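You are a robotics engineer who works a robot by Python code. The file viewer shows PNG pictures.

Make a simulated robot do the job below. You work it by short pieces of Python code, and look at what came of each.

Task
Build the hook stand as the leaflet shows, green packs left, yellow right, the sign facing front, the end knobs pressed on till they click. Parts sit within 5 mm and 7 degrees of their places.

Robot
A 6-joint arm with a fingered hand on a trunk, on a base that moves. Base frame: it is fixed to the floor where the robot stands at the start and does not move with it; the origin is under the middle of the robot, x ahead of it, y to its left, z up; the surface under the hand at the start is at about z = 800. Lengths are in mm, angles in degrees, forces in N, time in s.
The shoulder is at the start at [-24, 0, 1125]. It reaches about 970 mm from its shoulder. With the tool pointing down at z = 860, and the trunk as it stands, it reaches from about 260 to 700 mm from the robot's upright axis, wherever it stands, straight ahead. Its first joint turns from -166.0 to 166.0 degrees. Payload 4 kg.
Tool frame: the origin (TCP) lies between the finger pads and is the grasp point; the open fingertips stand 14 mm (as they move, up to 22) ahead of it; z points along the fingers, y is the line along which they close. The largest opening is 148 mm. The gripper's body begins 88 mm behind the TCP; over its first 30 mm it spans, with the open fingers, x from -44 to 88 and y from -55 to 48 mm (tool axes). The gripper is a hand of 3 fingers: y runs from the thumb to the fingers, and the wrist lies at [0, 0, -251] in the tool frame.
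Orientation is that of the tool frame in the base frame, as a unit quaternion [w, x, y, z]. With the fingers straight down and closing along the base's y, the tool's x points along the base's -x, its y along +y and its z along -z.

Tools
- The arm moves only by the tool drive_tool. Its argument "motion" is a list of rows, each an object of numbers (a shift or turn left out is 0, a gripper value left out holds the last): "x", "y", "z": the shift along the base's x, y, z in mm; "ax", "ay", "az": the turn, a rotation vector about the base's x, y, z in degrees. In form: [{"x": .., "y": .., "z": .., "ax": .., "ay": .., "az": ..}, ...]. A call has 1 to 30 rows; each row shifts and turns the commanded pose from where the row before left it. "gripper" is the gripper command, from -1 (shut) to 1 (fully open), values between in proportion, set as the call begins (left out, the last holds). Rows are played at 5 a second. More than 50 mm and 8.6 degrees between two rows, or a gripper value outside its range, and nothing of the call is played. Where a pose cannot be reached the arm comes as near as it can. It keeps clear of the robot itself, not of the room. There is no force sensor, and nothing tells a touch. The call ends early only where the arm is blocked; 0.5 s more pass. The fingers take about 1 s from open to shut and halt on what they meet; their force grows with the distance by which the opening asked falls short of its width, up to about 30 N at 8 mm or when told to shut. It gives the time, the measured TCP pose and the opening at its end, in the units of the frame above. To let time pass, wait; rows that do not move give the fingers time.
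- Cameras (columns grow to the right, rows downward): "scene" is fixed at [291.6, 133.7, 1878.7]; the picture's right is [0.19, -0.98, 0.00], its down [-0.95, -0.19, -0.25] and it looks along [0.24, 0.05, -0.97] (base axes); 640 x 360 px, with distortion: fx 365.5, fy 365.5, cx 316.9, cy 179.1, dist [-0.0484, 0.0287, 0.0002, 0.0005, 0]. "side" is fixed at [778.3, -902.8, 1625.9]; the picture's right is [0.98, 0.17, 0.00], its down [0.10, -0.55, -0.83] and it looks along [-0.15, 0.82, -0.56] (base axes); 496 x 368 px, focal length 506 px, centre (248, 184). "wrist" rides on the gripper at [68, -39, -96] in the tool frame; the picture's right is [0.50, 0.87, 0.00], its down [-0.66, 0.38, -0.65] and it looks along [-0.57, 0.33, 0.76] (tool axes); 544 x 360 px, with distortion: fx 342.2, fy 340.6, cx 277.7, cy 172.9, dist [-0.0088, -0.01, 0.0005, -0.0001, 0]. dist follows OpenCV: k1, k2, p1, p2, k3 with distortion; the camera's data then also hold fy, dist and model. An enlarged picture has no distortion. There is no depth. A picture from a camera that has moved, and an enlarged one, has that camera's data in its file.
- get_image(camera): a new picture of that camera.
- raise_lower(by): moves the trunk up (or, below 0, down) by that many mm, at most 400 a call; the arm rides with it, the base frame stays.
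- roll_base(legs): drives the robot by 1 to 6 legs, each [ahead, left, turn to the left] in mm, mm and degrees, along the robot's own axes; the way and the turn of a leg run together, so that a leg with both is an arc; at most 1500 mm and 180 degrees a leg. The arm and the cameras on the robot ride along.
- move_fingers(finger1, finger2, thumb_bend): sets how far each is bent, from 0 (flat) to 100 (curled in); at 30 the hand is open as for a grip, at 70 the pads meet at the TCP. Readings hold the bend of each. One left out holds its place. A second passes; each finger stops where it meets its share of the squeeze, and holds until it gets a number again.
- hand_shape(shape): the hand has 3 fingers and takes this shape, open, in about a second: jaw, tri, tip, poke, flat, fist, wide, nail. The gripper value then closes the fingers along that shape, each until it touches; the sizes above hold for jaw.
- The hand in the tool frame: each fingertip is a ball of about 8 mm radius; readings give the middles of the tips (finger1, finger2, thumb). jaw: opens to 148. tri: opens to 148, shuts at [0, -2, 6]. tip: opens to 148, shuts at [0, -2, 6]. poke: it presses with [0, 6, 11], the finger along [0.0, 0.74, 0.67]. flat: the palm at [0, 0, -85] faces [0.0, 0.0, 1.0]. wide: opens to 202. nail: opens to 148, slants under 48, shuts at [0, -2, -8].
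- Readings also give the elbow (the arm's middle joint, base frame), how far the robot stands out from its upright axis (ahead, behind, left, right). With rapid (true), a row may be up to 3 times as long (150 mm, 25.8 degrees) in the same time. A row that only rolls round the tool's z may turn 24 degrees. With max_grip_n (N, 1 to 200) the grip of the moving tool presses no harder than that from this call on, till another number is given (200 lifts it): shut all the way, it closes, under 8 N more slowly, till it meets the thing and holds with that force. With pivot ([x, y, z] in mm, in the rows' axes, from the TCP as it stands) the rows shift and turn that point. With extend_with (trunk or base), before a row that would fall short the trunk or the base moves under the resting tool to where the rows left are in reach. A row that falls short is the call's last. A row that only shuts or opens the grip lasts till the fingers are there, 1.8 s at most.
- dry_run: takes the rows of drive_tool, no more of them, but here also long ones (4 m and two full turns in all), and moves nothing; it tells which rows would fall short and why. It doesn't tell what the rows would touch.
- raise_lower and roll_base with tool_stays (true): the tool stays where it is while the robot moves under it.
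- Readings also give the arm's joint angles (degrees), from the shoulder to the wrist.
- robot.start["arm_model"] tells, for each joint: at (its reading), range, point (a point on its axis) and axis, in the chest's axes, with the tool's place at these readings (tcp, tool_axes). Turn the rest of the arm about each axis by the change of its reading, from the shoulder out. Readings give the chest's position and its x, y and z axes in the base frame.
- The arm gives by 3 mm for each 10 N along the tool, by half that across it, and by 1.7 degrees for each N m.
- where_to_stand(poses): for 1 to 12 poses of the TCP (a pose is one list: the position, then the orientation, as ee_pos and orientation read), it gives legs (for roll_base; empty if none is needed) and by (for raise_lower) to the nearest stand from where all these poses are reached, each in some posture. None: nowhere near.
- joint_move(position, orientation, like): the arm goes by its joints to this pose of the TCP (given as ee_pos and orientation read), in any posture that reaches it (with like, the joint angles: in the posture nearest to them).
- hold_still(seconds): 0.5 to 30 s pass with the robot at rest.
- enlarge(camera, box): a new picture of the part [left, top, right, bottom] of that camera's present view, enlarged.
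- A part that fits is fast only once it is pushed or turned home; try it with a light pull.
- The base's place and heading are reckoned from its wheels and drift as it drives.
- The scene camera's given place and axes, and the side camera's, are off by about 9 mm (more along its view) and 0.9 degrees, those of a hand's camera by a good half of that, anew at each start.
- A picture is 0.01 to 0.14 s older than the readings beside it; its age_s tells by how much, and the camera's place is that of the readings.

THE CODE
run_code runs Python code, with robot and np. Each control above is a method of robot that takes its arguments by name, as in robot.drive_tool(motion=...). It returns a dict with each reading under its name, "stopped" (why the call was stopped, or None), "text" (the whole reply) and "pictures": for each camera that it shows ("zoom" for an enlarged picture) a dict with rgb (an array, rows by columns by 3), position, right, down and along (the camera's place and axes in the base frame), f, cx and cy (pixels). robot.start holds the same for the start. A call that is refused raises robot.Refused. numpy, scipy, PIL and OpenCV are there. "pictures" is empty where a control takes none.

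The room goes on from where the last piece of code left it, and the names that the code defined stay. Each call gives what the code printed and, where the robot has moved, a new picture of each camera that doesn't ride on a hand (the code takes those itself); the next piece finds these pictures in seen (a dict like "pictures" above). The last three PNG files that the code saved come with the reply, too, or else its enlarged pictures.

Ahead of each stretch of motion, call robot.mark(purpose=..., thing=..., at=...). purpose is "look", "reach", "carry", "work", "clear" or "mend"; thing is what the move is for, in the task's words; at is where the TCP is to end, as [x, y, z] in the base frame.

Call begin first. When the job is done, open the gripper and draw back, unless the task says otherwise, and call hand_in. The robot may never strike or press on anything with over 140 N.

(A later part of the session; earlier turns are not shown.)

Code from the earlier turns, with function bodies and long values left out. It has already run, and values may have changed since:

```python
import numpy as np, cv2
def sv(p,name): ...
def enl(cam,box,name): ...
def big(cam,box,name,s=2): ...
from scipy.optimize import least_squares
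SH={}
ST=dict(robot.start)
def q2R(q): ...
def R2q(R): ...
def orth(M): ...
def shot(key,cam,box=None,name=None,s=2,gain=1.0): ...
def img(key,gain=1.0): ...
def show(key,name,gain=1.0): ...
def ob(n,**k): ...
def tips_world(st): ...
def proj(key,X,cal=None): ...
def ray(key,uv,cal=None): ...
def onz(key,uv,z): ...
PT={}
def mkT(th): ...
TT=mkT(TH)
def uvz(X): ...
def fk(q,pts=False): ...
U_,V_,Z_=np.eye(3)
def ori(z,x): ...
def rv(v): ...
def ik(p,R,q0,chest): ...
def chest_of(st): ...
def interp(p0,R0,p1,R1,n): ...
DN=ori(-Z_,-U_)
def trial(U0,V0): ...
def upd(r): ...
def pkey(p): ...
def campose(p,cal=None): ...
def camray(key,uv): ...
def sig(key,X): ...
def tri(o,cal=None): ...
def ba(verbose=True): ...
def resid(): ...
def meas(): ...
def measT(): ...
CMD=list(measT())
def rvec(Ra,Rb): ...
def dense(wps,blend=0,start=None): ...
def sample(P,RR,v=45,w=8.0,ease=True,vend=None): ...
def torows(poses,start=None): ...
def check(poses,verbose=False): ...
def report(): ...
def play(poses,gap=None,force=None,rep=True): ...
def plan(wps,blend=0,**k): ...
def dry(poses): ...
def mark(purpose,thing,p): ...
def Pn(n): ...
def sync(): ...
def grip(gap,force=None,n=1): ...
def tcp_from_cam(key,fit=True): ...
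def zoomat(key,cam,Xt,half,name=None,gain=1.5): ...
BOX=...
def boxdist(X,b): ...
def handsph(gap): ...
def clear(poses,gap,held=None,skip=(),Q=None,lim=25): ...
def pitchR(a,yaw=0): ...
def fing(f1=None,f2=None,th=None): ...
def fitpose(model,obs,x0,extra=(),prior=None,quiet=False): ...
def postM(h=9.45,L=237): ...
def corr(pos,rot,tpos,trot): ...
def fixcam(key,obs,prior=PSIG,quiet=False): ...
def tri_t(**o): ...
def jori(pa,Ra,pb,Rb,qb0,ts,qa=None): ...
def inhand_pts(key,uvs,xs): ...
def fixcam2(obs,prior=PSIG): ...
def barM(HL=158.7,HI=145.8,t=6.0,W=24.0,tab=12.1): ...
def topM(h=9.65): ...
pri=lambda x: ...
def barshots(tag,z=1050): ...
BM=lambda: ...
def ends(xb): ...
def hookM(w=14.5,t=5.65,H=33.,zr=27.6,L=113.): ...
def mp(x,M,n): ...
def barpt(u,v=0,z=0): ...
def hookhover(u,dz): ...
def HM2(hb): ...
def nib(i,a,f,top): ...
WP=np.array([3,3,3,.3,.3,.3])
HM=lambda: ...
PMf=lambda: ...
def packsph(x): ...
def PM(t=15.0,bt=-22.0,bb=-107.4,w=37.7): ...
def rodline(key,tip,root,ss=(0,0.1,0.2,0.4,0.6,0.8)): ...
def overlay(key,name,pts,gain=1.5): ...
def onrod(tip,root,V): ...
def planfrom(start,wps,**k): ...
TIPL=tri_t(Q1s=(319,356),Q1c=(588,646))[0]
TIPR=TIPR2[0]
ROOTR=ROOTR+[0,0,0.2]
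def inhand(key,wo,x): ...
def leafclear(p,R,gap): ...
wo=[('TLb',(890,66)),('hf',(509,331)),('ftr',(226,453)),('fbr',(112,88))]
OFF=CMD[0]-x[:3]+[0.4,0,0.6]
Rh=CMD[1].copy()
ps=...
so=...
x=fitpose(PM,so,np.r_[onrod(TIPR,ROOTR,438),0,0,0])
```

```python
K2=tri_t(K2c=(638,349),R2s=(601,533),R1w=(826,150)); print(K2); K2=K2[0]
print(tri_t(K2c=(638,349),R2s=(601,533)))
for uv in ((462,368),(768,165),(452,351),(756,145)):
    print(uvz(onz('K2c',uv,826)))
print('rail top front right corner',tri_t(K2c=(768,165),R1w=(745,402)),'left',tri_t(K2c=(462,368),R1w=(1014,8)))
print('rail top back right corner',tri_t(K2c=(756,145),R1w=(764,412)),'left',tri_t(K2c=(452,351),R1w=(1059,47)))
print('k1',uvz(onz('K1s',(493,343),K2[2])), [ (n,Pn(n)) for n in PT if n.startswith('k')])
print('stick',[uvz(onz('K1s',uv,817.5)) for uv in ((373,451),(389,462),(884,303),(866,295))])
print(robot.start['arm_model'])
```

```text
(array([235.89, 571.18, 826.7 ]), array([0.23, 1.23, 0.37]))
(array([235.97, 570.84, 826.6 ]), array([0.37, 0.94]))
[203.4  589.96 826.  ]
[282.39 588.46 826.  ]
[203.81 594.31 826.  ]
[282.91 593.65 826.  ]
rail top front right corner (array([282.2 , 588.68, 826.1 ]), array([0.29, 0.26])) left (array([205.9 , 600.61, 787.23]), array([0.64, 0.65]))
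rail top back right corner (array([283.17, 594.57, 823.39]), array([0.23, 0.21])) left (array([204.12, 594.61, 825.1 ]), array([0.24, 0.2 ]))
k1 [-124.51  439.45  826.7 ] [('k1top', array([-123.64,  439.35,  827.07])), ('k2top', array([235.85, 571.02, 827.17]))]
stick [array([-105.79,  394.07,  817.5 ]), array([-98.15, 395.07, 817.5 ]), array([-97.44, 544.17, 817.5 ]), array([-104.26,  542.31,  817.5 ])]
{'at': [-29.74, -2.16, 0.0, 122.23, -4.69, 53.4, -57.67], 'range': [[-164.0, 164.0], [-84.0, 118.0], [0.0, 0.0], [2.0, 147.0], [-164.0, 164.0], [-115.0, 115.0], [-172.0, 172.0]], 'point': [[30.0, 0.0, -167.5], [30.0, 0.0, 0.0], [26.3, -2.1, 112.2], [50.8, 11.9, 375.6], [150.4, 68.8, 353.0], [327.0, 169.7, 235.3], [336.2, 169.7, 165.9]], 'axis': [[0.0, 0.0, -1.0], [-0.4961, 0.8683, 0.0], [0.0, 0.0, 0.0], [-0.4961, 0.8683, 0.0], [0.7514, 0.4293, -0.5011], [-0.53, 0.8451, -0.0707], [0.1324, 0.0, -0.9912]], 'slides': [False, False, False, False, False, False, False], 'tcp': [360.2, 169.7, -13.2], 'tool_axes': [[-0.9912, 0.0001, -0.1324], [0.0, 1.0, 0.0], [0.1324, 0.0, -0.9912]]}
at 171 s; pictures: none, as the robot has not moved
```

```python
ch=chest_of(ST)
def ikT(p,R,q0):
    q,e=ik(TT@np.array(p,float),TT@R,np.array(q0,float),ch); P=fk(q,True)[2]
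    return q.round(0),round(e,1),uvz(ch[1]@P[2]+ch[0]).round(0),uvz(ch[1]@P[4]+ch[0]).round(0)
for yaw in (0,120,-120): print('k2',yaw,ikT((236,568,827),rv((0,0,yaw))@DN,[-30,40,0,90,-5,45,-12]))
for yaw in (30,-90,150): print('k1',yaw,ikT((-123.7,439.4,827),rv((0,0,yaw))@DN,[-80,30,0,100,-5,45,30]))
def RH(roll,up=2.7,yaw=0): # z along +V, x = +U rolled about V
    return rv((up,0,yaw))@rv((0,roll,0))@ori(V_,U_)
for nm,tp in (('L',TIPL),('R',TIPR)):
    for dv in (-45,-8):
        for roll in (0,-45,-90,45,90):
            print(nm,dv,roll,ikT(tp+[0,dv,0],RH(roll),[30,20,0,125,115,90,20]))
print(ch, ST['joint angles'])
```

```text
k2 0 (array([-33.,  42.,   0.,  99.,  -8.,  33.,  -7.]), np.float64(0.0), array([ 202.,  350., 1347.]), array([ 236.,  568., 1078.]))
k2 120 (array([ -33.,   42.,    0.,   99.,   -8.,   33., -127.]), np.float64(0.0), array([ 203.,  350., 1347.]), array([ 236.,  568., 1078.]))
k2 -120 (array([-33.,  42.,   0.,  99.,  -8.,  33., 113.]), np.float64(0.0), array([ 203.,  350., 1347.]), array([ 236.,  568., 1078.]))
k1 30 (array([-78.,  40.,   0., 115., -18.,  24.,  18.]), np.float64(0.0), array([  -2.,  313., 1378.]), array([-124.,  439., 1078.]))
k1 -90 (array([-78.,  40.,   0., 115., -18.,  24., 138.]), np.float64(0.0), array([  -1.,  313., 1378.]), array([-124.,  440., 1078.]))
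k1 150 (array([ -78.,   40.,    0.,  115.,  -18.,   24., -102.]), np.float64(0.0), array([  -1.,  313., 1378.]), array([-124.,  439., 1078.]))
L -45 0 (array([ 35.,  40.,   0., 136.,  99.,  97.,  -1.]), np.float64(0.0), array([ 404.,  122., 1358.]), array([ 435.,  101., 1013.]))
L -45 -45 (array([ 35.,  40.,   0., 136.,  99.,  97., -46.]), np.float64(0.0), array([ 404.,  122., 1358.]), array([ 435.,  101., 1013.]))
L -45 -90 (array([ 35.,  40.,   0., 136.,  99.,  97., -91.]), np.float64(0.0), array([ 404.,  122., 1358.]), array([ 435.,  101., 1013.]))
L -45 45 (array([ 35.,  40.,   0., 136.,  99.,  97.,  44.]), np.float64(0.0), array([ 404.,  122., 1358.]), array([ 435.,  101., 1013.]))
L -45 90 (array([ 35.,  40.,   0., 136.,  99.,  97.,  89.]), np.float64(0.0), array([ 404.,  122., 1358.]), array([ 435.,  101., 1013.]))
L -8 0 (array([ 29.,  39.,   0., 135., 105.,  96.,   0.]), np.float64(0.0), array([ 396.,  150., 1358.]), array([ 435.,  138., 1013.]))
L -8 -45 (array([ 29.,  39.,   0., 135., 105.,  96., -45.]), np.float64(0.0), array([ 396.,  150., 1358.]), array([ 435.,  138., 1013.]))
L -8 -90 (array([ 29.,  39.,   0., 135., 105.,  96., -90.]), np.float64(0.0), array([ 396.,  150., 1358.]), array([ 435.,  138., 1013.]))
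L -8 45 (array([ 29.,  39.,   0., 135., 105.,  96.,  45.]), np.float64(0.0), array([ 396.,  150., 1358.]), array([ 435.,  138., 1013.]))
L -8 90 (array([ 29.,  39.,   0., 135., 105.,  96.,  90.]), np.float64(0.0), array([ 396.,  150., 1358.]), array([ 435.,  138., 1013.]))
R -45 0 (array([ 37.,  46.,   0., 108.,  99.,  95.,  20.]), np.float64(0.0), array([ 430.,  110., 1324.]), array([ 585.,  102., 1013.]))
R -45 -45 (array([ 37.,  46.,   0., 108.,  99.,  95., -25.]), np.float64(0.0), array([ 430.,  110., 1324.]), array([ 585.,  102., 1013.]))
R -45 -90 (array([ 37.,  46.,   0., 108.,  99.,  95., -70.]), np.float64(0.0), array([ 430.,  110., 1324.]), array([ 585.,  102., 1013.]))
R -45 45 (array([ 37.,  46.,   0., 108.,  99.,  95.,  65.]), np.float64(0.0), array([ 430.,  110., 1324.]), array([ 585.,  102., 1013.]))
R -45 90 (array([ 37.,  46.,   0., 108.,  99.,  95., 110.]), np.float64(0.0), array([ 430.,  110., 1324.]), array([ 585.,  102., 1013.]))
R -8 0 (array([ 33.,  46.,   0., 107., 102.,  93.,  21.]), np.float64(0.0), array([ 427.,  132., 1323.]), array([ 585.,  139., 1013.]))
R -8 -45 (array([ 33.,  46.,   0., 107., 102.,  93., -24.]), np.float64(0.0), array([ 427.,  132., 1323.]), array([ 585.,  139., 1013.]))
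R -8 -90 (array([ 33.,  46.,   0., 107., 102.,  93., -69.]), np.float64(0.0), array([ 427.,  132., 1323.]), array([ 585.,  139., 1013.]))
R -8 45 (array([ 33.,  46.,   0., 107., 102.,  93.,  66.]), np.float64(0.0), array([ 427.,  132., 1323.]), array([ 585.,  139., 1013.]))
R -8 90 (array([ 33.,  46.,   0., 107., 102.,  93., 111.]), np.float64(0.0), array([ 427.,  132., 1323.]), array([ 585.,  139., 1013.]))
(array([  93.6,  -36.4, 1129.9]), array([[ 0.99,  0.  ,  0.13],
       [-0.  ,  1.  , -0.  ],
       [-0.13,  0.  ,  0.99]])) [14.0, 29.8, 0.0, 80.3, 23.7, 55.4, -72.2]
at 171 s; pictures: none, as the robot has not moved
```

```python
from PIL import Image,ImageDraw
def drawballs(key,name,rad=8.3,gain=1.5,extra=()):
    show(key,name,gain=gain); im=Image.open(name).convert('RGB'); d=ImageDraw.Draw(im)
    p,R=tcp_from_cam(key); c=uvz(ray(key,(100,100))[0])
    for tp in SH[key]['state']['fingertips']:
        X=p+R@np.array(tp); a=X-c; a/=np.linalg.norm(a); e1=np.cross(a,[0.3,0.5,0.8]); e1/=np.linalg.norm(e1); e2=np.cross(a,e1)
        for th in np.radians(np.arange(0,360,12)):
            u,v=proj(key,TT@(X+rad*(e1*np.cos(th)+e2*np.sin(th)))); d.ellipse([u-2,v-2,u+2,v+2],fill=(255,255,0))
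    for X in extra:
        u,v=proj(key,TT@np.array(X,float)); d.ellipse([u-2,v-2,u+2,v+2],fill=(255,0,255))
    im.save(name)
drawballs('T1w','a.png'); drawballs('Q1w','b.png')
BOX['Y2']=((546,428,915),(623,446,1042))
BOX['holdY1']=((203,589,808),(284,620,826)); BOX['holdG2']=((202,504,808),(283,535,826))
RK2=rv((0,0,119.4))@DN
c0=CMD[0].copy(); R0=CMD[1].copy()
k2h=np.array([235.9+1.5,571.1-3.5+1,852.])
Rm=lambda t: rv(rvec(R0,RK2)*t)@R0
ps=[(c0+[0,0.5,12],R0),(c0+[0,-0.5,36],R0)]+planfrom((c0+[0,-0.5,36],R0),[(c0+[-25,3,50],Rm(0.04)),(np.array([300,490,1090.]),Rm(0.6)),(np.array([242,555,980.]),Rm(0.88)),(k2h+[0,0,45],RK2),(k2h,RK2)],blend=25,w=8.3,v=48,vend=[0.55,0.25,0.08])
Q=check(ps); clear(ps,30,Q=Q); print(np.array([p for p,R in ps]).round(0)); dry(ps)
```

```text
rows 21 ik err 0.0 end q [ -33.   39.    0.   99.   -7.   36. -127.] max dq [5. 5. 0. 5. 2. 4. 5.] min|q6| 36.0
clearance (mm,row) {('hand', 'rodR'): (11, 0), ('hand', 'Y1'): (7, 0), ('hand', 'Y2'): (0, 0), ('hand', 'hookL'): (25, 7), ('hand', 'xbar'): (15, 16), ('hand', 'holdY1'): (13, 20), ('hand', 'holdG2'): (14, 20)}
[[ 615.  436. 1052.]
 [ 615.  435. 1076.]
 [ 597.  438. 1085.]
 [ 562.  444. 1090.]
 [ 528.  450. 1090.]
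 [ 494.  456. 1090.]
 [ 460.  462. 1090.]
 [ 427.  468. 1090.]
 [ 393.  474. 1090.]
 [ 359.  480. 1090.]
 [ 325.  486. 1090.]
 [ 298.  494. 1083.]
 [ 283.  509. 1058.]
 [ 270.  524. 1032.]
 [ 256.  539. 1007.]
 [ 244.  553.  979.]
 [ 240.  562.  937.]
 [ 238.  568.  892.]
 [ 237.  569.  867.]
 [ 237.  569.  856.]
 [ 237.  569.  852.]]
every row is in reach
fingertips at the last pose, as now bent (base frame): [[552.0, 241.0, 844.0], [557.0, 261.0, 844.0], [566.0, 248.0, 849.0]]
at 171 s; pictures: scene, side, a.png, b.png
```

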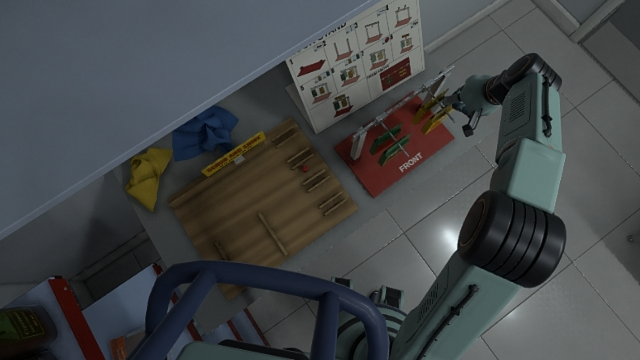

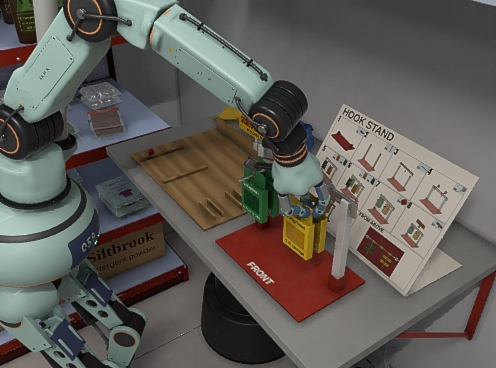

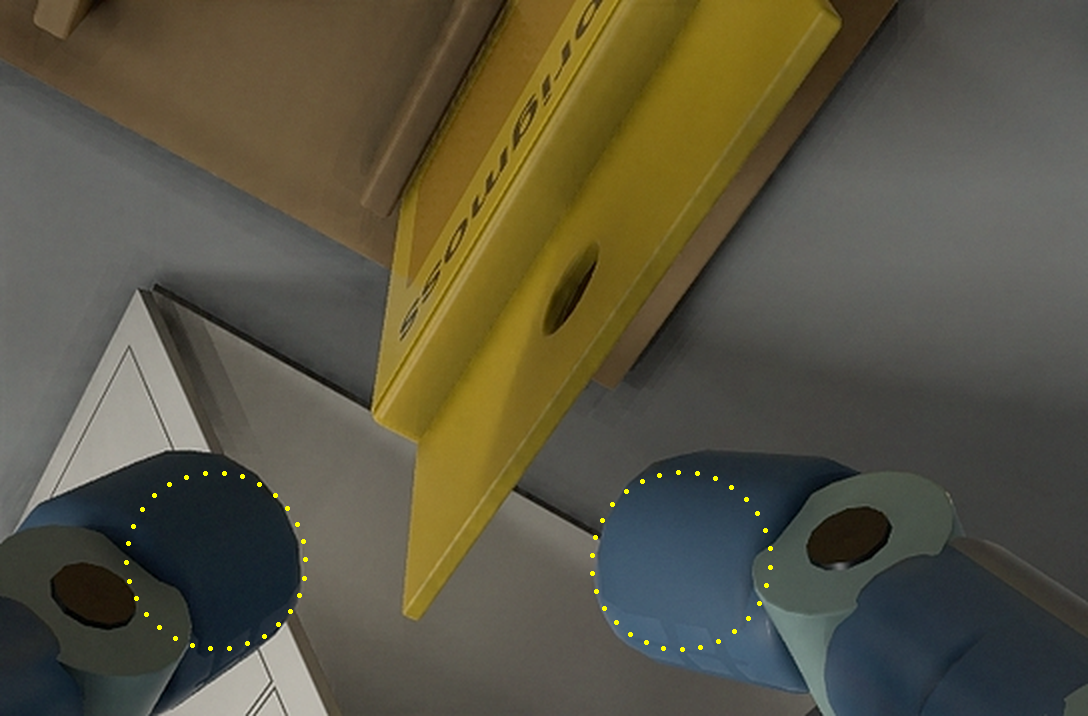

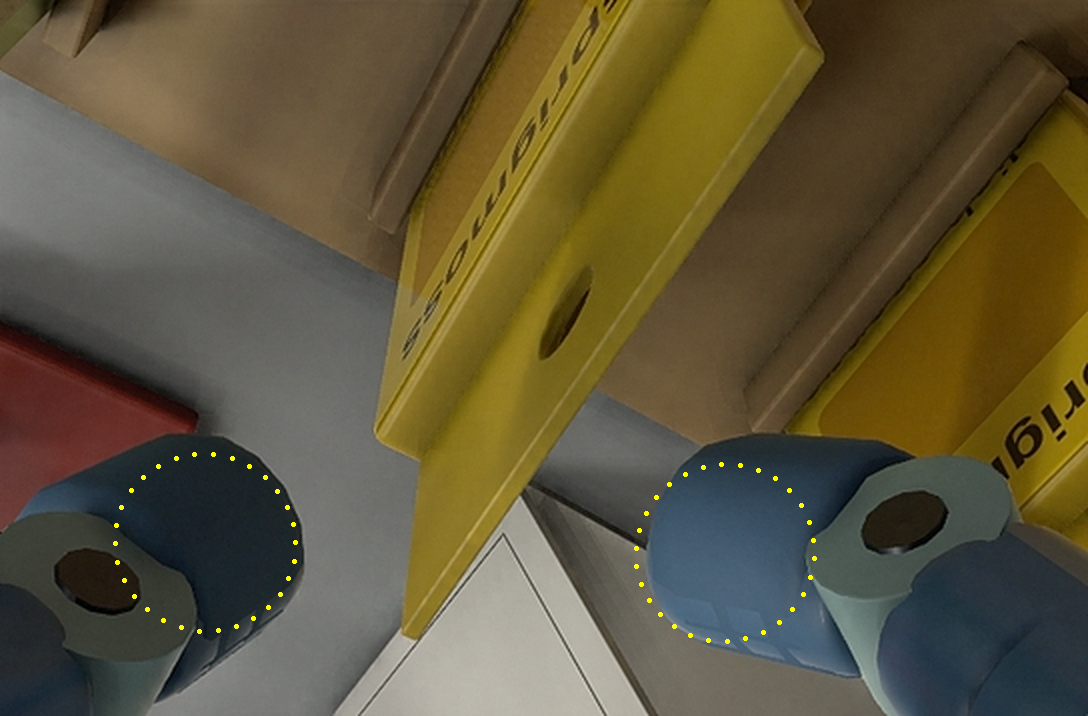

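```python
def toolray(key,uv,pR):
    c,d=ray(key,uv); p,R=pR; return R.T@(uvz(c)-p),R.T@(TT.T@d)
pw=tcp_from_cam('P6w',False); ps_=(pw[0]+[-1.5,-0.5,-1.0],pw[1])
def fdir(a): return np.array([np.cos(np.radians(a)),np.sin(np.radians(a)),0]),np.array([-np.sin(np.radians(a)),np.cos(np.radians(a)),0])
def solve(obs):
    def res(x):
        r=[]
        for key,uv,pR,a in obs:
            c,d=toolray(key,uv,pR); e,n=fdir(a); s=np.sign(n@c); X=e*x[0]+[0,0,x[1]]+s*n*x[2]; r+=list(np.cross(X-c,d))
        return r
    s=least_squares(res,[30,-10,8]); print(s.x,np.abs(s.fun).max().round(2))
print(SH['P6w']['state']['fingertips'])
solve([('P6w',(745,452),pw,30),('P6s',(676,294),ps_,150)])
solve([('P6w',(1040,665),pw,30),('P6s',(700,211),ps_,150)])
solve([('P6w',(52,492),pw,270),('P6s',(455,331),ps_,270)])
pw=tcp_from_cam('R2w',False); ps_=(pw[0]+[-1.5,-0.5,-1.0],pw[1]); print(SH['R2w']['state']['fingertips'])
solve([('R2w',(698,509),pw,30),('R2s',(613,258),ps_,150)])
solve([('R2w',(311,591),pw,270),('R2s',(507,236),ps_,270)])
def plane(key,uvs,pR,a):
    e,n=fdir(a); out=[]
    for uv in uvs:
        c,d=toolray(key,uv,pR); X=c-d*(n@c)/(n@d); out.append((round(e@X,1),round(X[2],1)))
    return out
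show('P6s','a.png',gain=1.5)
im=Image.open('a.png').crop((560,130,800,370)).resize((960,960),Image.LANCZOS); im.save('a.png')
```

```text
[[19.2, 11.2, 6.4], [-18.7, 10.4, 5.7], [0.0, -26.1, 6.7]]
[38.79 -8.26  6.9 ] 0.24
[ 51.7  -41.     8.29] 0.17
[ 36.21 -14.65   8.56] 0.37
[[9.7, 8.2, 8.0], [-10.7, 8.4, 7.6], [-0.4, -4.1, 3.5]]
[27.54 -7.69  4.96] 0.01
[ 16.63 -15.     7.65] 0.12
at 171 s; pictures: a.png
```

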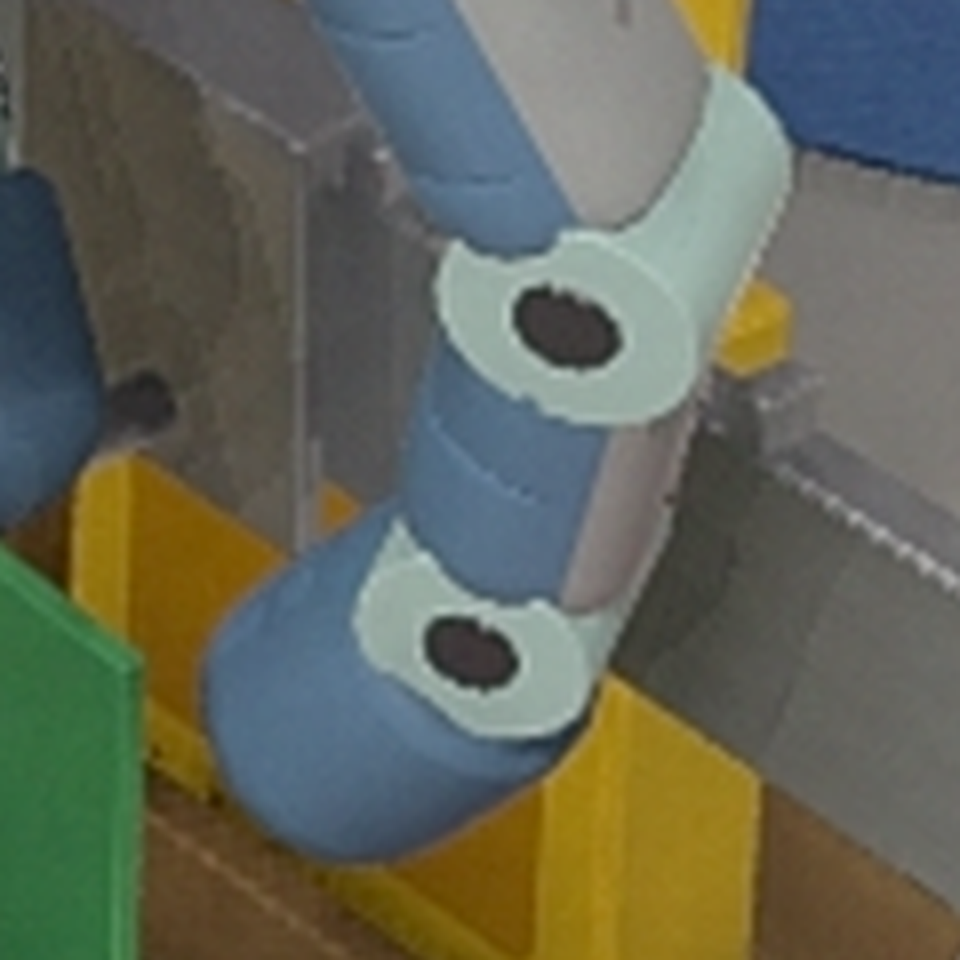

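```python
mark('clear','second yellow pack',c0+[0,0,36]); fing(62.5,62.5,60)
mark('reach','first end knob',k2h); play(ps)
zoomat('N1w','wrist',K2,120,'a.png')
zoomat('N1s','side',(510,450,1000),80,'b.png')
zoomat('N1c','scene',(505,460,1030),80,'c.png',gain=2)
print(proj('N1w',TT@K2))
```

```text
t 171.9 stopped None TCP [ 613.13  435.29 1040.6 ] err [-1.49 -0.68  0.46] rot err [-0.13  0.01 -0.36] gap 27.5 tips [[20.2, 11.5, 5.6], [-19.8, 11.0, 6.1], [0.0, -26.7, 6.4]] q [14.0, 29.8, 0.0, 80.3, 23.7, 55.4, -72.2]
bend [62.0, 62.0, 61.0]
t 176.7 stopped None TCP [238.24 567.95 853.3 ] err [ 0.84 -0.65  1.3 ] rot err [ 0.13  0.1  -0.18] gap 27.9 tips [[20.2, 11.5, 5.6], [-19.8, 11.0, 6.1], [0.0, -26.7, 6.4]] q [-33.1, 38.9, 0.0, 99.2, -7.2, 35.6, -127.0]
[543.78 357.31]
at 177 s; pictures: scene, side, a.png, b.png, c.png
```

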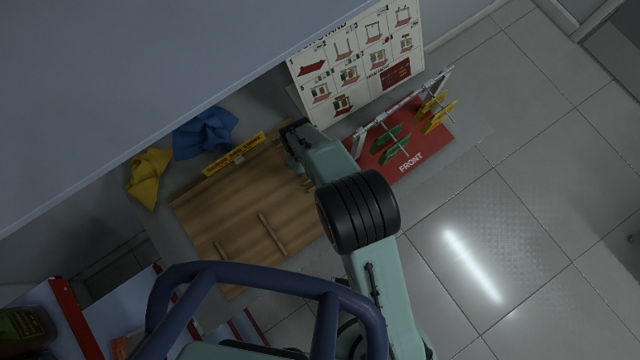

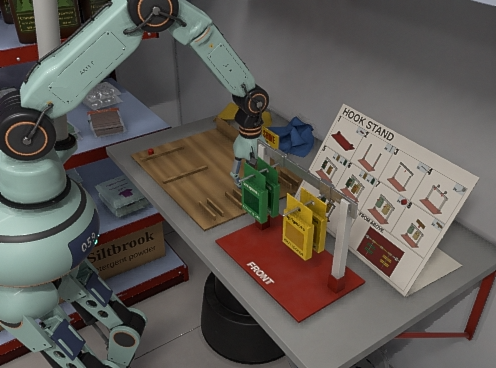

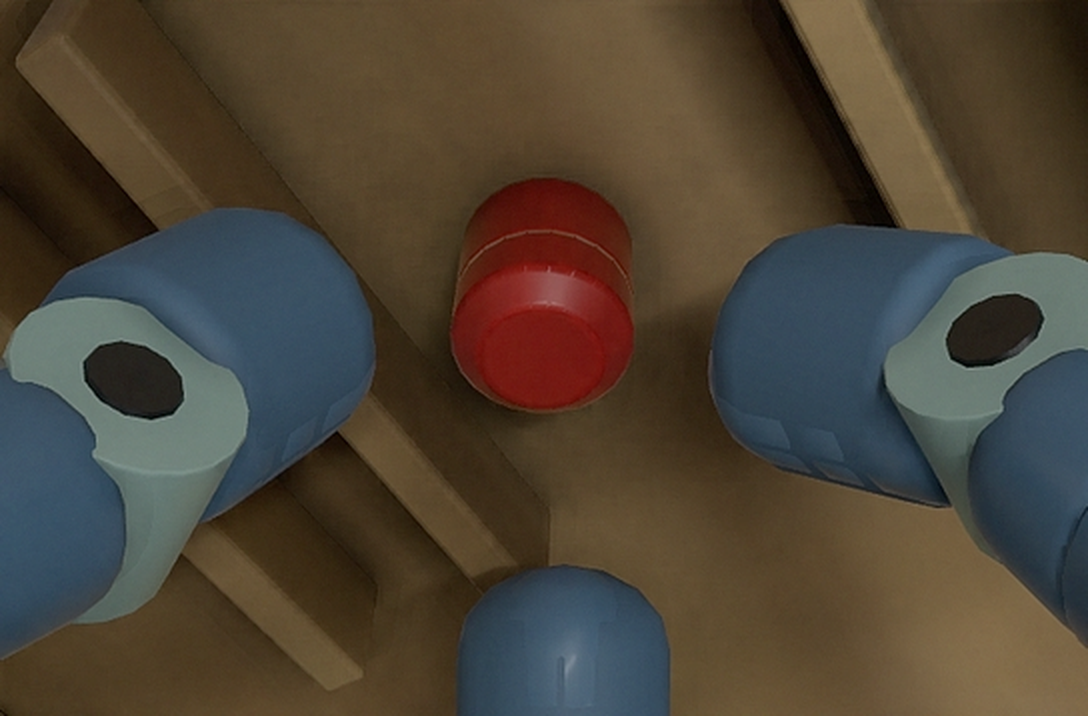

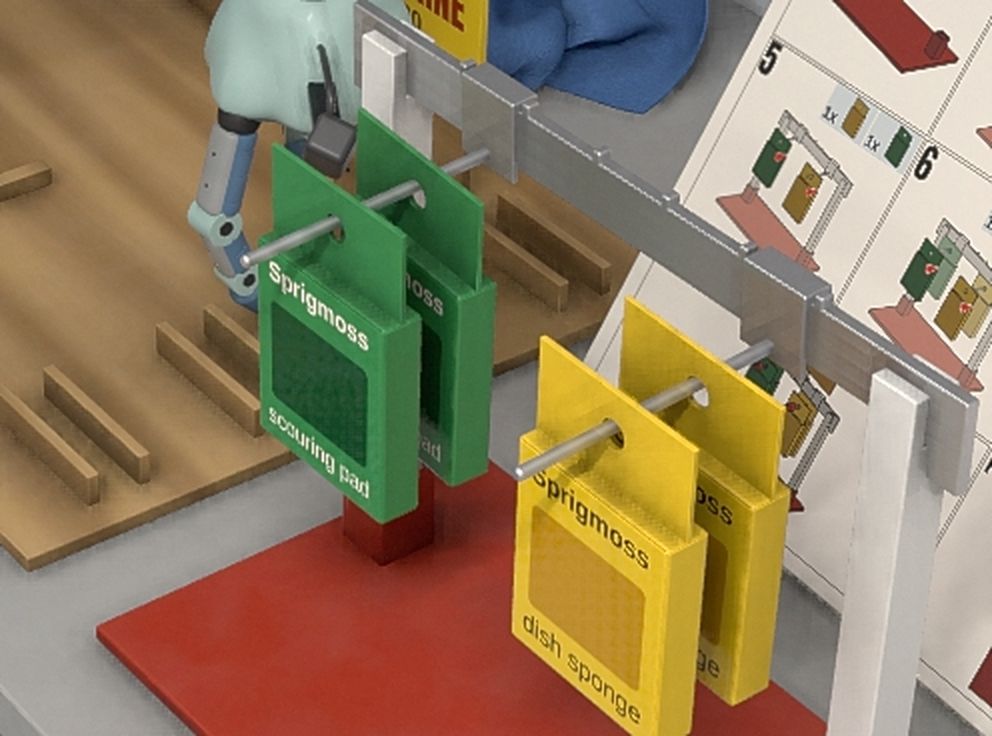

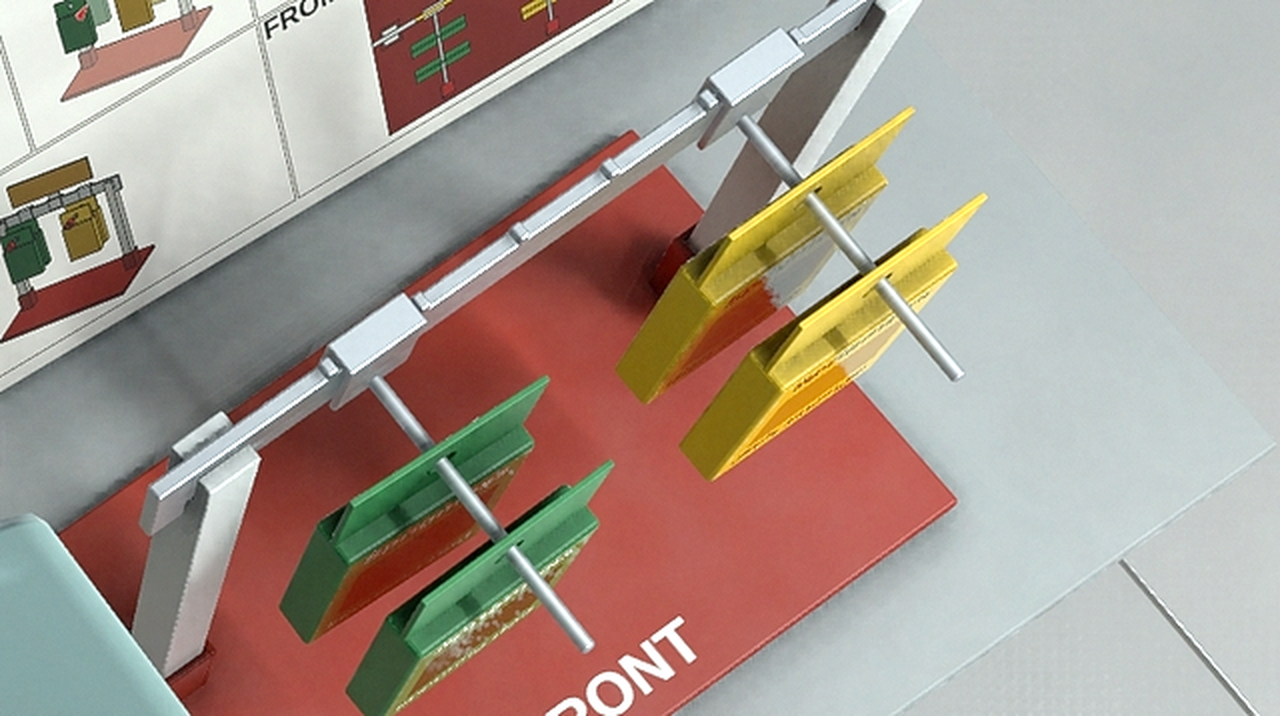

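```python
shot('N1f','wrist',None,'a.png',gain=1.5)
so=[('N1s','TL',(541,336)),('N1s','TR',(696,451)),('N1s','ftr',(670,555)),('N1s','btr',(707,536)),('N1s','fbl',(513,631)),
 ('N1c','TR',(985,194)),('N1c','TL',(800,322)),('N1c','btl',(751,351)),('N1c','ftl',(782,394)),('N1c','fbl',(712,481)),('N1c','ftr',(957,266))]
xy2=fitpose(PM,so,np.r_[onrod(TIPR,ROOTR,437),0,0,0])
for nm,uv in (('Y1 rear rail L front',(397,277)),('Y1 rear rail L back',(386,259)),('G2 rear rail L back',(609,572)),('G2 rear rail L front',(620,590)),('G2 rear R back',(916,363)),('G2 rear R front',(929,381))):
    X=uvz(onz('K2c',uv,825.7)); print(nm,X,proj('N1w',TT@X),proj('N1f',TT@X))
for X in ((282.2,588.7,825.7),(283,594,825.7)): print(proj('N1w',TT@np.array(X)),proj('N1f',TT@np.array(X)))
```

```text
pos [ 585.27  437.06 1023.97] rot [0.73 0.3  0.08] extra [] sd [0.19 0.19 0.25 0.25 0.22 0.28]
[('N1s', 'TL', [-1.0, 0.0]), ('N1s', 'TR', [0.0, 1.0]), ('N1s', 'ftr', [-0.0, 0.0]), ('N1s', 'btr', [1.0, -1.0]), ('N1s', 'fbl', [1.0, -2.0]), ('N1c', 'TR', [-2.0, 1.0]), ('N1c', 'TL', [-1.0, -3.0]), ('N1c', 'btl', [1.0, -3.0]), ('N1c', 'ftl', [2.0, 4.0]), ('N1c', 'fbl', [3.0, -0.0]), ('N1c', 'ftr', [-2.0, 4.0])]
Y1 rear rail L front [203.61 614.85 825.7 ] [373.62 690.4 ] [459.89 442.4 ]
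Y1 rear rail L back [203.97 619.55 825.7 ] [339.85 701.61] [444.81 447.38]
G2 rear rail L back [203.24 535.12 825.7 ] [1018.96  432.42] [748.07 327.71]
G2 rear rail L front [202.89 530.57 825.7 ] [1063.79  417.19] [768.04 320.95]
G2 rear R back [282.35 534.14 825.7 ] [ 643.33 -311.2 ] [580.28  -1.75]
G2 rear R front [282.27 529.31 825.7 ] [ 703.76 -347.96] [607.17 -17.86]
[76.07 50.31] [327.4  158.19]
[22.82 72.2 ] [303.71 167.95]
at 177 s; pictures: a.png
```

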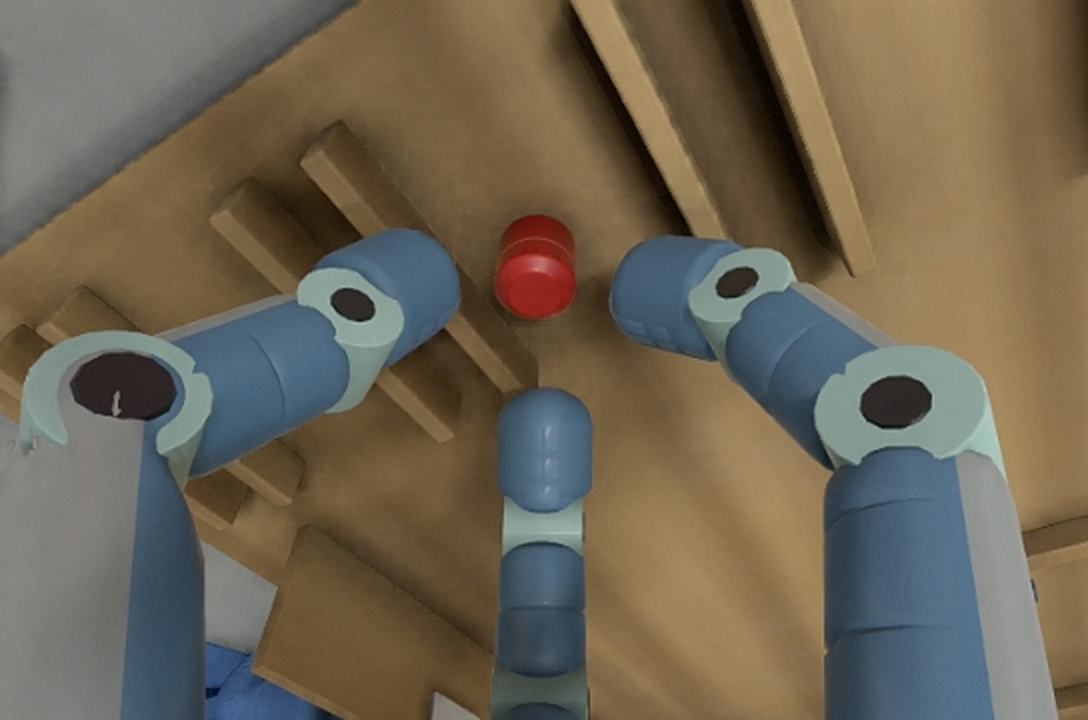

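```python
import cv2
pts=[('N1w',(282.2,588.7,825.7),(64,35)),('N1w',(283,594,825.7),(17,63)),('N1w',uvz(onz('K2c',(397,277),825.7)),(363,678)),('N1w',uvz(onz('K2c',(386,259),825.7)),(330,690)),
     ('N1f',uvz(onz('K2c',(678,666),825.7)),(855,277)),('N1f',uvz(onz('K2c',(690,684),825.7)),(877,268)),('N1w',(235.9,571.1,826.9),(543,357))]
t=fixcam2(pts,prior=WP)
def redpts(key,seed,thr=2.0,excl=True,step=3,rmin=25):
    im=SH[key]['rgb'].astype(np.float32); s=SH[key]['s']; im=cv2.resize(im,None,fx=s,fy=s,interpolation=cv2.INTER_CUBIC); im=cv2.GaussianBlur(im,(0,0),1.0)
    r,g,b=im[...,0],im[...,1],im[...,2]; m=((r>thr*np.maximum(g,b))&(r>rmin)).astype(np.uint8); m=cv2.morphologyEx(m,cv2.MORPH_CLOSE,np.ones((5,5),np.uint8))
    n,lab=cv2.connectedComponents(m); m=(lab==lab[int(seed[1]),int(seed[0])]).astype(np.uint8)
    c=max(cv2.findContours(m,cv2.RETR_EXTERNAL,cv2.CHAIN_APPROX_NONE)[0],key=len)[:,0].astype(float)[::step]; cen=c.mean(0); out=[]
    for p in c:
        d=(p-cen)/np.linalg.norm(p-cen); q=np.clip((p+5*d).round().astype(int),0,[im.shape[1]-1,im.shape[0]-1]); rr,gg,bb=im[q[1],q[0]]
        if excl and bb>1.15*rr and bb>gg*0.98: continue
        out.append(p+0.5*d)
    return np.array(out)
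KN=[8.75,5.5,3.6,19.0]
def knobpts(top,ax,kn=None):
    R0,rt,hc,L=KN if kn is None else kn; ax=ax/np.linalg.norm(ax); e1=np.cross(ax,[0.53,0.31,0.79]); e1/=np.linalg.norm(e1); e2=np.cross(ax,e1)
    th=np.radians(np.arange(0,360,7.5))[:,None]; C=e1*np.cos(th)+e2*np.sin(th)
    return [top+rt*C,top+ax*hc+R0*C,top+ax*(L-0.5)+R0*C,top+ax*L+(R0-0.5)*C]
def projN(key,Xs): return np.array([proj(key,TT@X) for X in Xs])
def hulld(P,pts):
    from scipy.spatial import ConvexHull
    eq=ConvexHull(P).equations; return (pts@eq[:,:2].T+eq[:,2]).max(1)
def drawknob(key,name,top,ax,pts=None,extra=(),gain=1.5,crop=None):
    show(key,name,gain=gain); im=Image.open(name).convert('RGB'); d=ImageDraw.Draw(im)
    for C in knobpts(top,ax)[:3]:
        for u,v in projN(key,C[::2]): d.ellipse([u-1.2,v-1.2,u+1.2,v+1.2],fill=(255,255,0))
    if pts is not None:
        for u,v in pts: d.point((u,v),fill=(0,255,255))
    for X in extra:
        u,v=proj(key,TT@np.array(X,float)); d.ellipse([u-1.5,v-1.5,u+1.5,v+1.5],fill=(255,0,255))
    if crop is not None:
        u,v=proj(key,TT@(top+ax*9)); im=im.crop((int(u-crop),int(v-crop*0.75),int(u+crop),int(v+crop*0.75))).resize((1000,750),Image.LANCZOS)
    im.save(name)
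P=redpts('N1w',(543,357),thr=2.2,rmin=15)
disc=np.array([(482,356),(604,357),(543,307),(543,406),(500,321),(587,322),(500,392),(586,392)],float)
sh=np.array([(543,265),(490,280),(598,283)],float)
def res(x):
    top=np.array([x[0],x[1],826.9]); C=knobpts(top,np.array([0,0,-1.]),x[2:6]); PP=[projN('N1w',c) for c in C]
    return np.r_[hulld(np.vstack(PP),P)*0.4,hulld(PP[0],disc),hulld(PP[1],sh)]
s=least_squares(res,[235.9,571.1,8.75,5.5,3.6,19],loss='soft_l1'); print(s.x,np.abs(s.fun).mean()); KN=list(s.x[2:6])
drawknob('N1w','a.png',np.r_[s.x[:2],826.9],np.array([0,0,-1.]),P,crop=220)
```

```text
camfix [-0.04  0.5  -0.33 -0.23  0.34  0.  ] [[-3.2, -2.9], [3.2, 3.2], [-2.3, -1.6], [-1.6, -0.8], [0.1, -0.3], [-0.0, -1.0], [7.2, 10.1]]
TCP fit [236.09 567.98 852.34] fit-CMD [-1.31 -0.62  0.34]
[234.49 571.28   8.7    5.98   2.65  19.63] 0.6431532227843059
at 177 s; pictures: a.png
```

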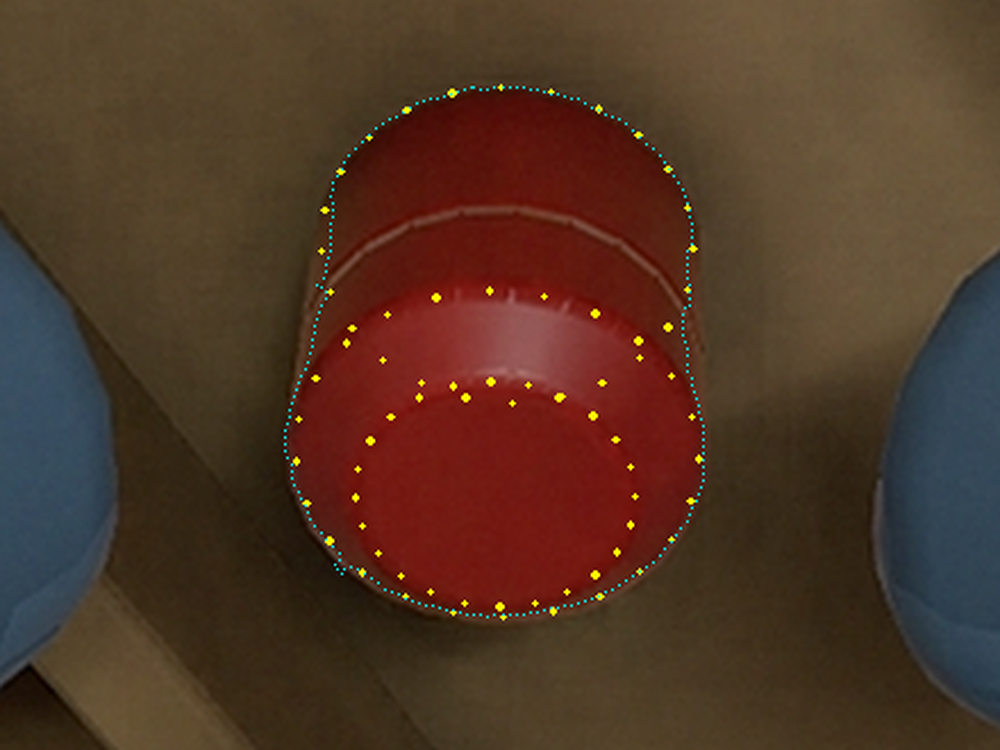

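```python
KN=[8.85,6.0,2.7,19.7]
g=np.array([236.9,567.6,828.3])
mark('reach','first end knob',g)
fing(66,62.6,62.6)
play([(g+[0,0,14],RK2),(g+[0,0,6],RK2),(g+[0,0,1.5],RK2),(g,RK2)],force=24)
zoomat('N2w','wrist',K2,120,'a.png'); shot('N2f','wrist',None,'b.png',gain=1.5)
```

```text
t 177.6 stopped None TCP [237.04 567.91 851.1 ] err [-0.36 -0.69 -0.9 ] rot err [ 0.13  0.1  -0.34] gap 19.1 tips [[13.8, 7.6, 6.5], [-19.8, 11.0, 6.1], [0.5, -22.7, 6.0]] q [-33.0, 38.9, 0.0, 99.3, -7.2, 35.5, -127.1]
bend [65.0, 62.0, 62.0]
t 178.7 stopped None TCP [237.59 567.47 829.2 ] err [ 0.69 -0.13  0.9 ] rot err [ 0.11 -0.02 -0.34] gap 19.1 tips [[13.8, 7.6, 6.5], [-19.8, 11.0, 6.1], [0.5, -22.7, 6.0]] q [-32.9, 41.6, 0.0, 99.0, -7.6, 33.2, -126.7]
at 179 s; pictures: scene, side, a.png, b.png
```

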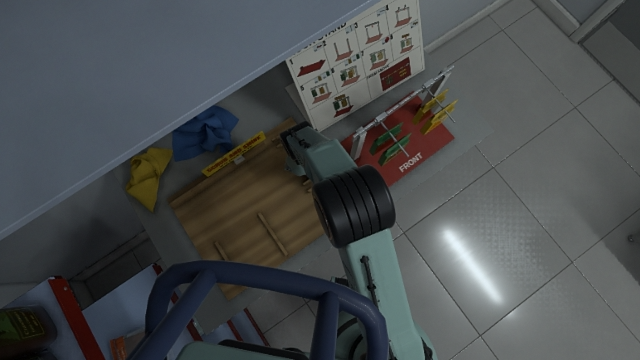

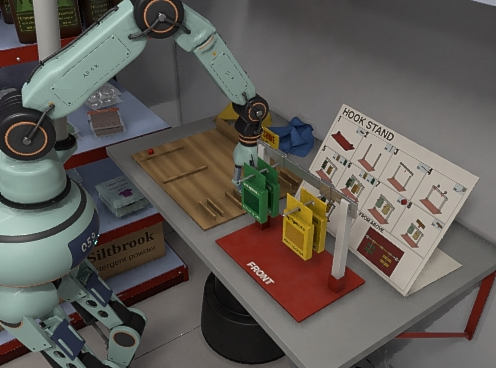

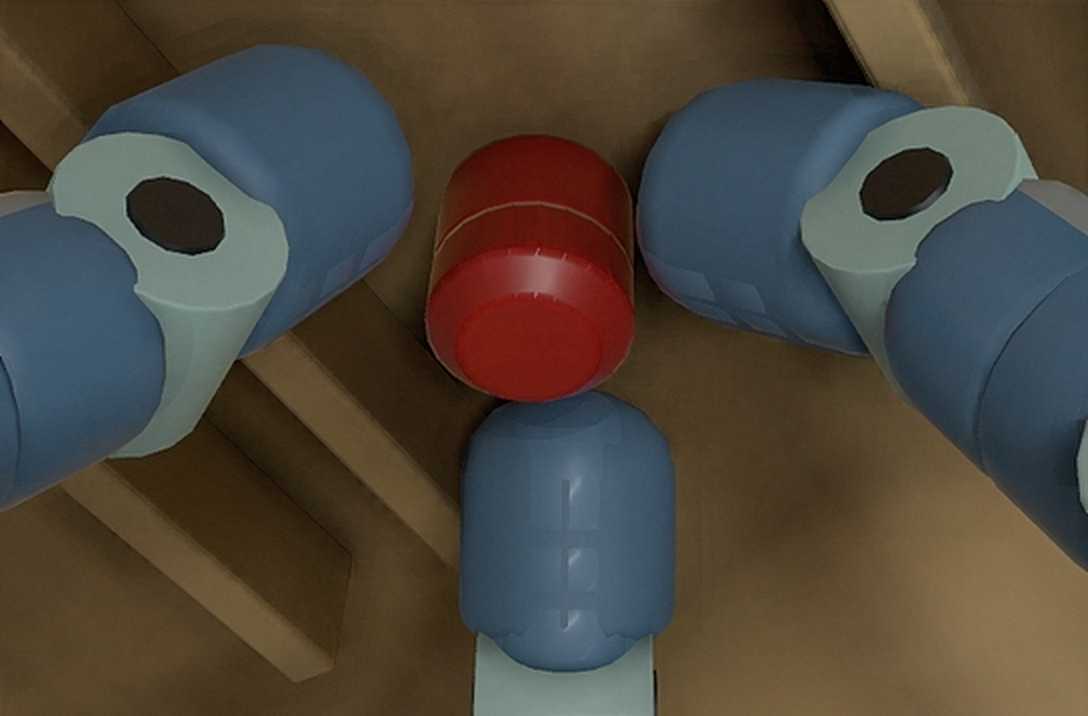

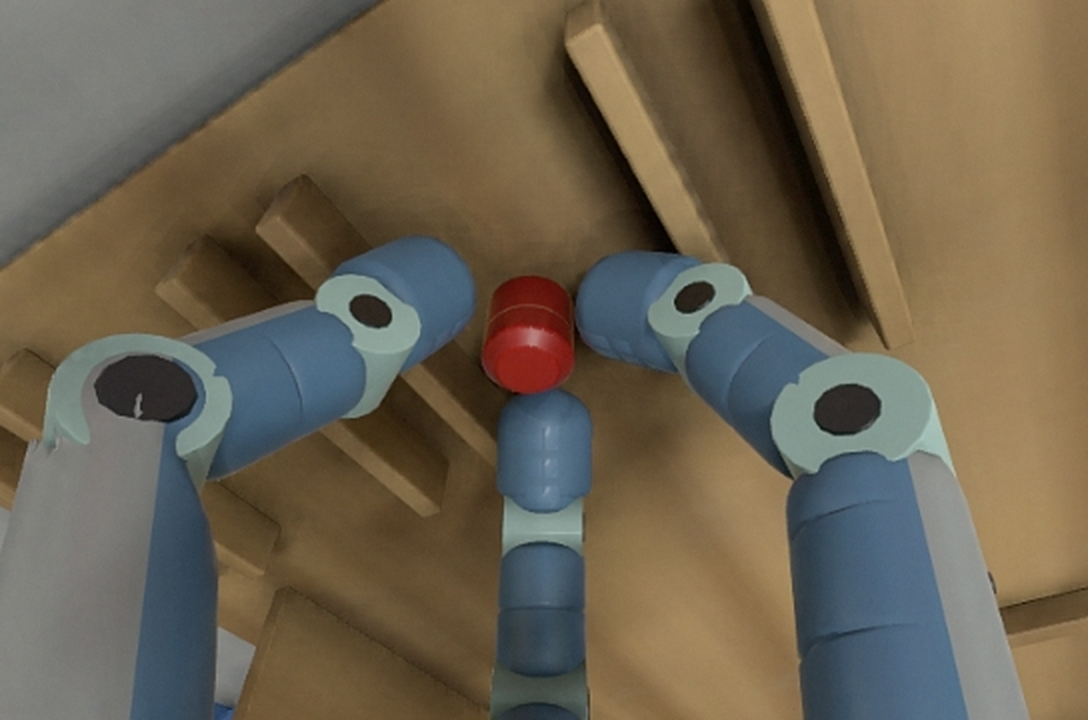

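```python
pts=[('N2f',(282.2,588.7,825.7),(285,220)),('N2f',(283,594,825.7),(257,230)),('N2w',uvz(onz('K2c',(397,277),825.7)),(333,670)),('N2w',uvz(onz('K2c',(386,259),825.7)),(296,682)),
     ('N2f',uvz(onz('K2c',(678,666),825.7)),(887,351)),('N2f',uvz(onz('K2c',(690,684),825.7)),(913,343)),('N2f',(282.35,534.1,825.7),(567,52)),('N2f',(282.3,529.3,825.7),(599,26))]
t=fixcam2(pts,prior=WP)
def fitknob(key,seed,top0,ax0,disc=None,sh=None,thr=2.2,rmin=15,fixax=False,P=None):
    P=redpts(key,seed,thr=thr,rmin=rmin) if P is None else P
    e1=np.cross(ax0,[0.53,0.31,0.79]); e1/=np.linalg.norm(e1); e2=np.cross(ax0,e1)
    def un(x): a=ax0+e1*x[3]+e2*x[4]; return x[:3],a/np.linalg.norm(a)
    def res(x):
        top,ax=un(x); PP=[projN(key,c) for c in knobpts(top,ax)]; r=[hulld(np.vstack(PP),P)*0.4]
        if disc is not None: r.append(hulld(PP[0],np.array(disc,float)))
        if sh is not None: r.append(hulld(PP[1],np.array(sh,float)))
        r.append(x[3:5]*(1e3 if fixax else 3)); r.append((x[:3]-top0)*0.1); return np.concatenate(r)
    s=least_squares(res,np.r_[top0,0,0],loss='soft_l1',f_scale=0.7); top,ax=un(s.x); p,R=tcp_from_cam(key)
    print('top',top,'axis',ax.round(3),'res',np.abs(s.fun).mean().round(2),'| in tool',R.T@(top-p),(R.T@ax).round(3)); return top,ax,P
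top,ax,P=fitknob('N2w',(530,340),np.array([235.4,571,827.6]),-Z_,disc=[(459,346),(600,348),(530,295)],sh=[(530,246),(470,264),(592,266)],fixax=True)
drawknob('N2w','a.png',top,ax,P,crop=220)
```

```text
camfix [ 2.57  1.84 -0.73 -0.02 -0.06 -0.18] [[2.5, 0.2], [0.9, -0.1], [-2.8, -0.7], [-2.9, 0.3], [1.2, -0.8], [1.8, -0.3], [-2.3, 6.9], [-1.3, -0.9]]
TCP fit [236.52 566.32 829.85] fit-CMD [-0.38 -1.28  1.55]
top [234.4  570.98 827.08] axis [-0.  0. -1.] res 0.76 | in tool [-5.09 -0.42  2.78] [0. 0. 1.]
at 179 s; pictures: a.png
```

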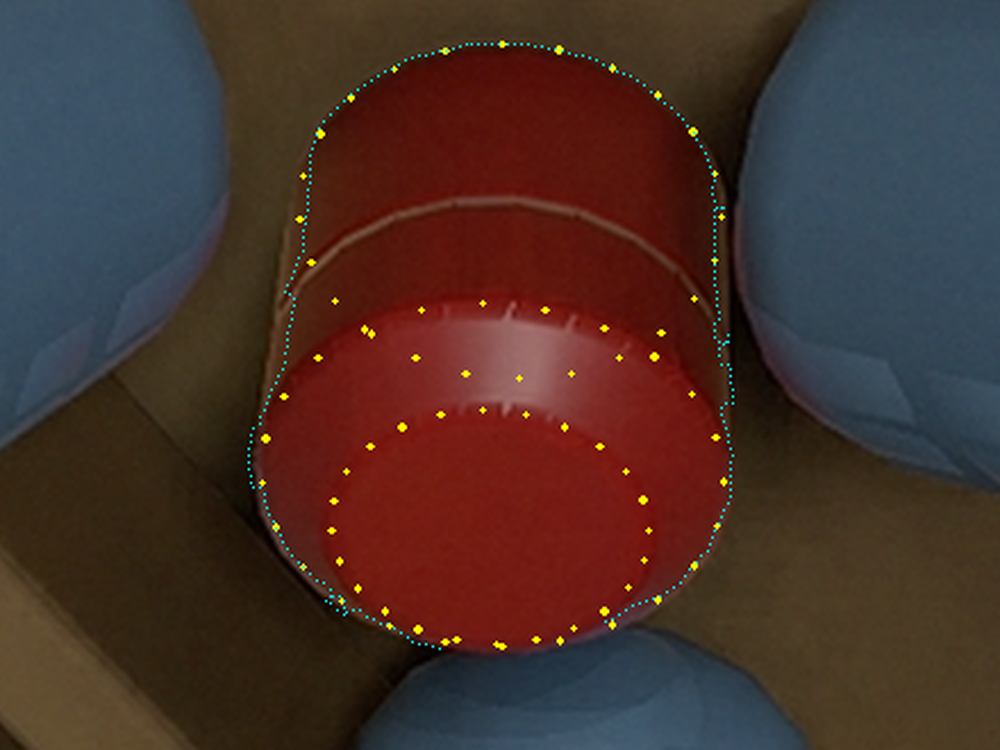

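```python
g=CMD[0]+[-1.4,0.1,-2.4]
mark('reach','first end knob',g); play([(g,RK2)])
fing(68.8,67,67)
zoomat('N3w','wrist',K2,120,'b.png')
mark('carry','first end knob',TIPL+[0,-30,0])
play([(g+[0,0,z],RK2) for z in (0.5,3,8,16,26,30)])
zoomat('N4w','wrist',K2+[0,0,30],120,'a.png')
```

```text
t 179.4 stopped None TCP [234.61 566.84 826.8 ] err [-0.89 -0.86  0.9 ] rot err [ 0.11 -0.02 -0.34] gap 17.9 tips [[13.3, 7.4, 5.9], [-19.8, 11.0, 6.1], [0.5, -22.7, 6.0]] q [-33.1, 41.8, 0.0, 99.1, -7.7, 32.9, -126.3]
t 180.6 stopped None TCP [234.47 566.99 826.6 ] err [-1.03 -0.71  0.7 ] rot err [ 0.13  0.1  -0.34] gap 8.9 tips [[13.3, 7.4, 5.9], [-10.7, 9.4, 7.1], [-0.2, -13.1, 6.3]] q [-33.1, 41.8, 0.0, 99.1, -7.7, 32.8, -126.3]
bend [66.0, 66.0, 67.0]
t 182.1 stopped None TCP [236.56 568.56 855.1 ] err [ 1.06  0.86 -0.8 ] rot err [ 0.13  0.1  -0.34] gap 9.3 tips [[13.4, 7.6, 6.5], [-10.8, 11.1, 6.5], [-0.2, -13.1, 6.3]] q [-33.2, 38.5, 0.0, 99.6, -7.2, 35.7, -126.9]
at 182 s; pictures: scene, side, b.png, a.png
```

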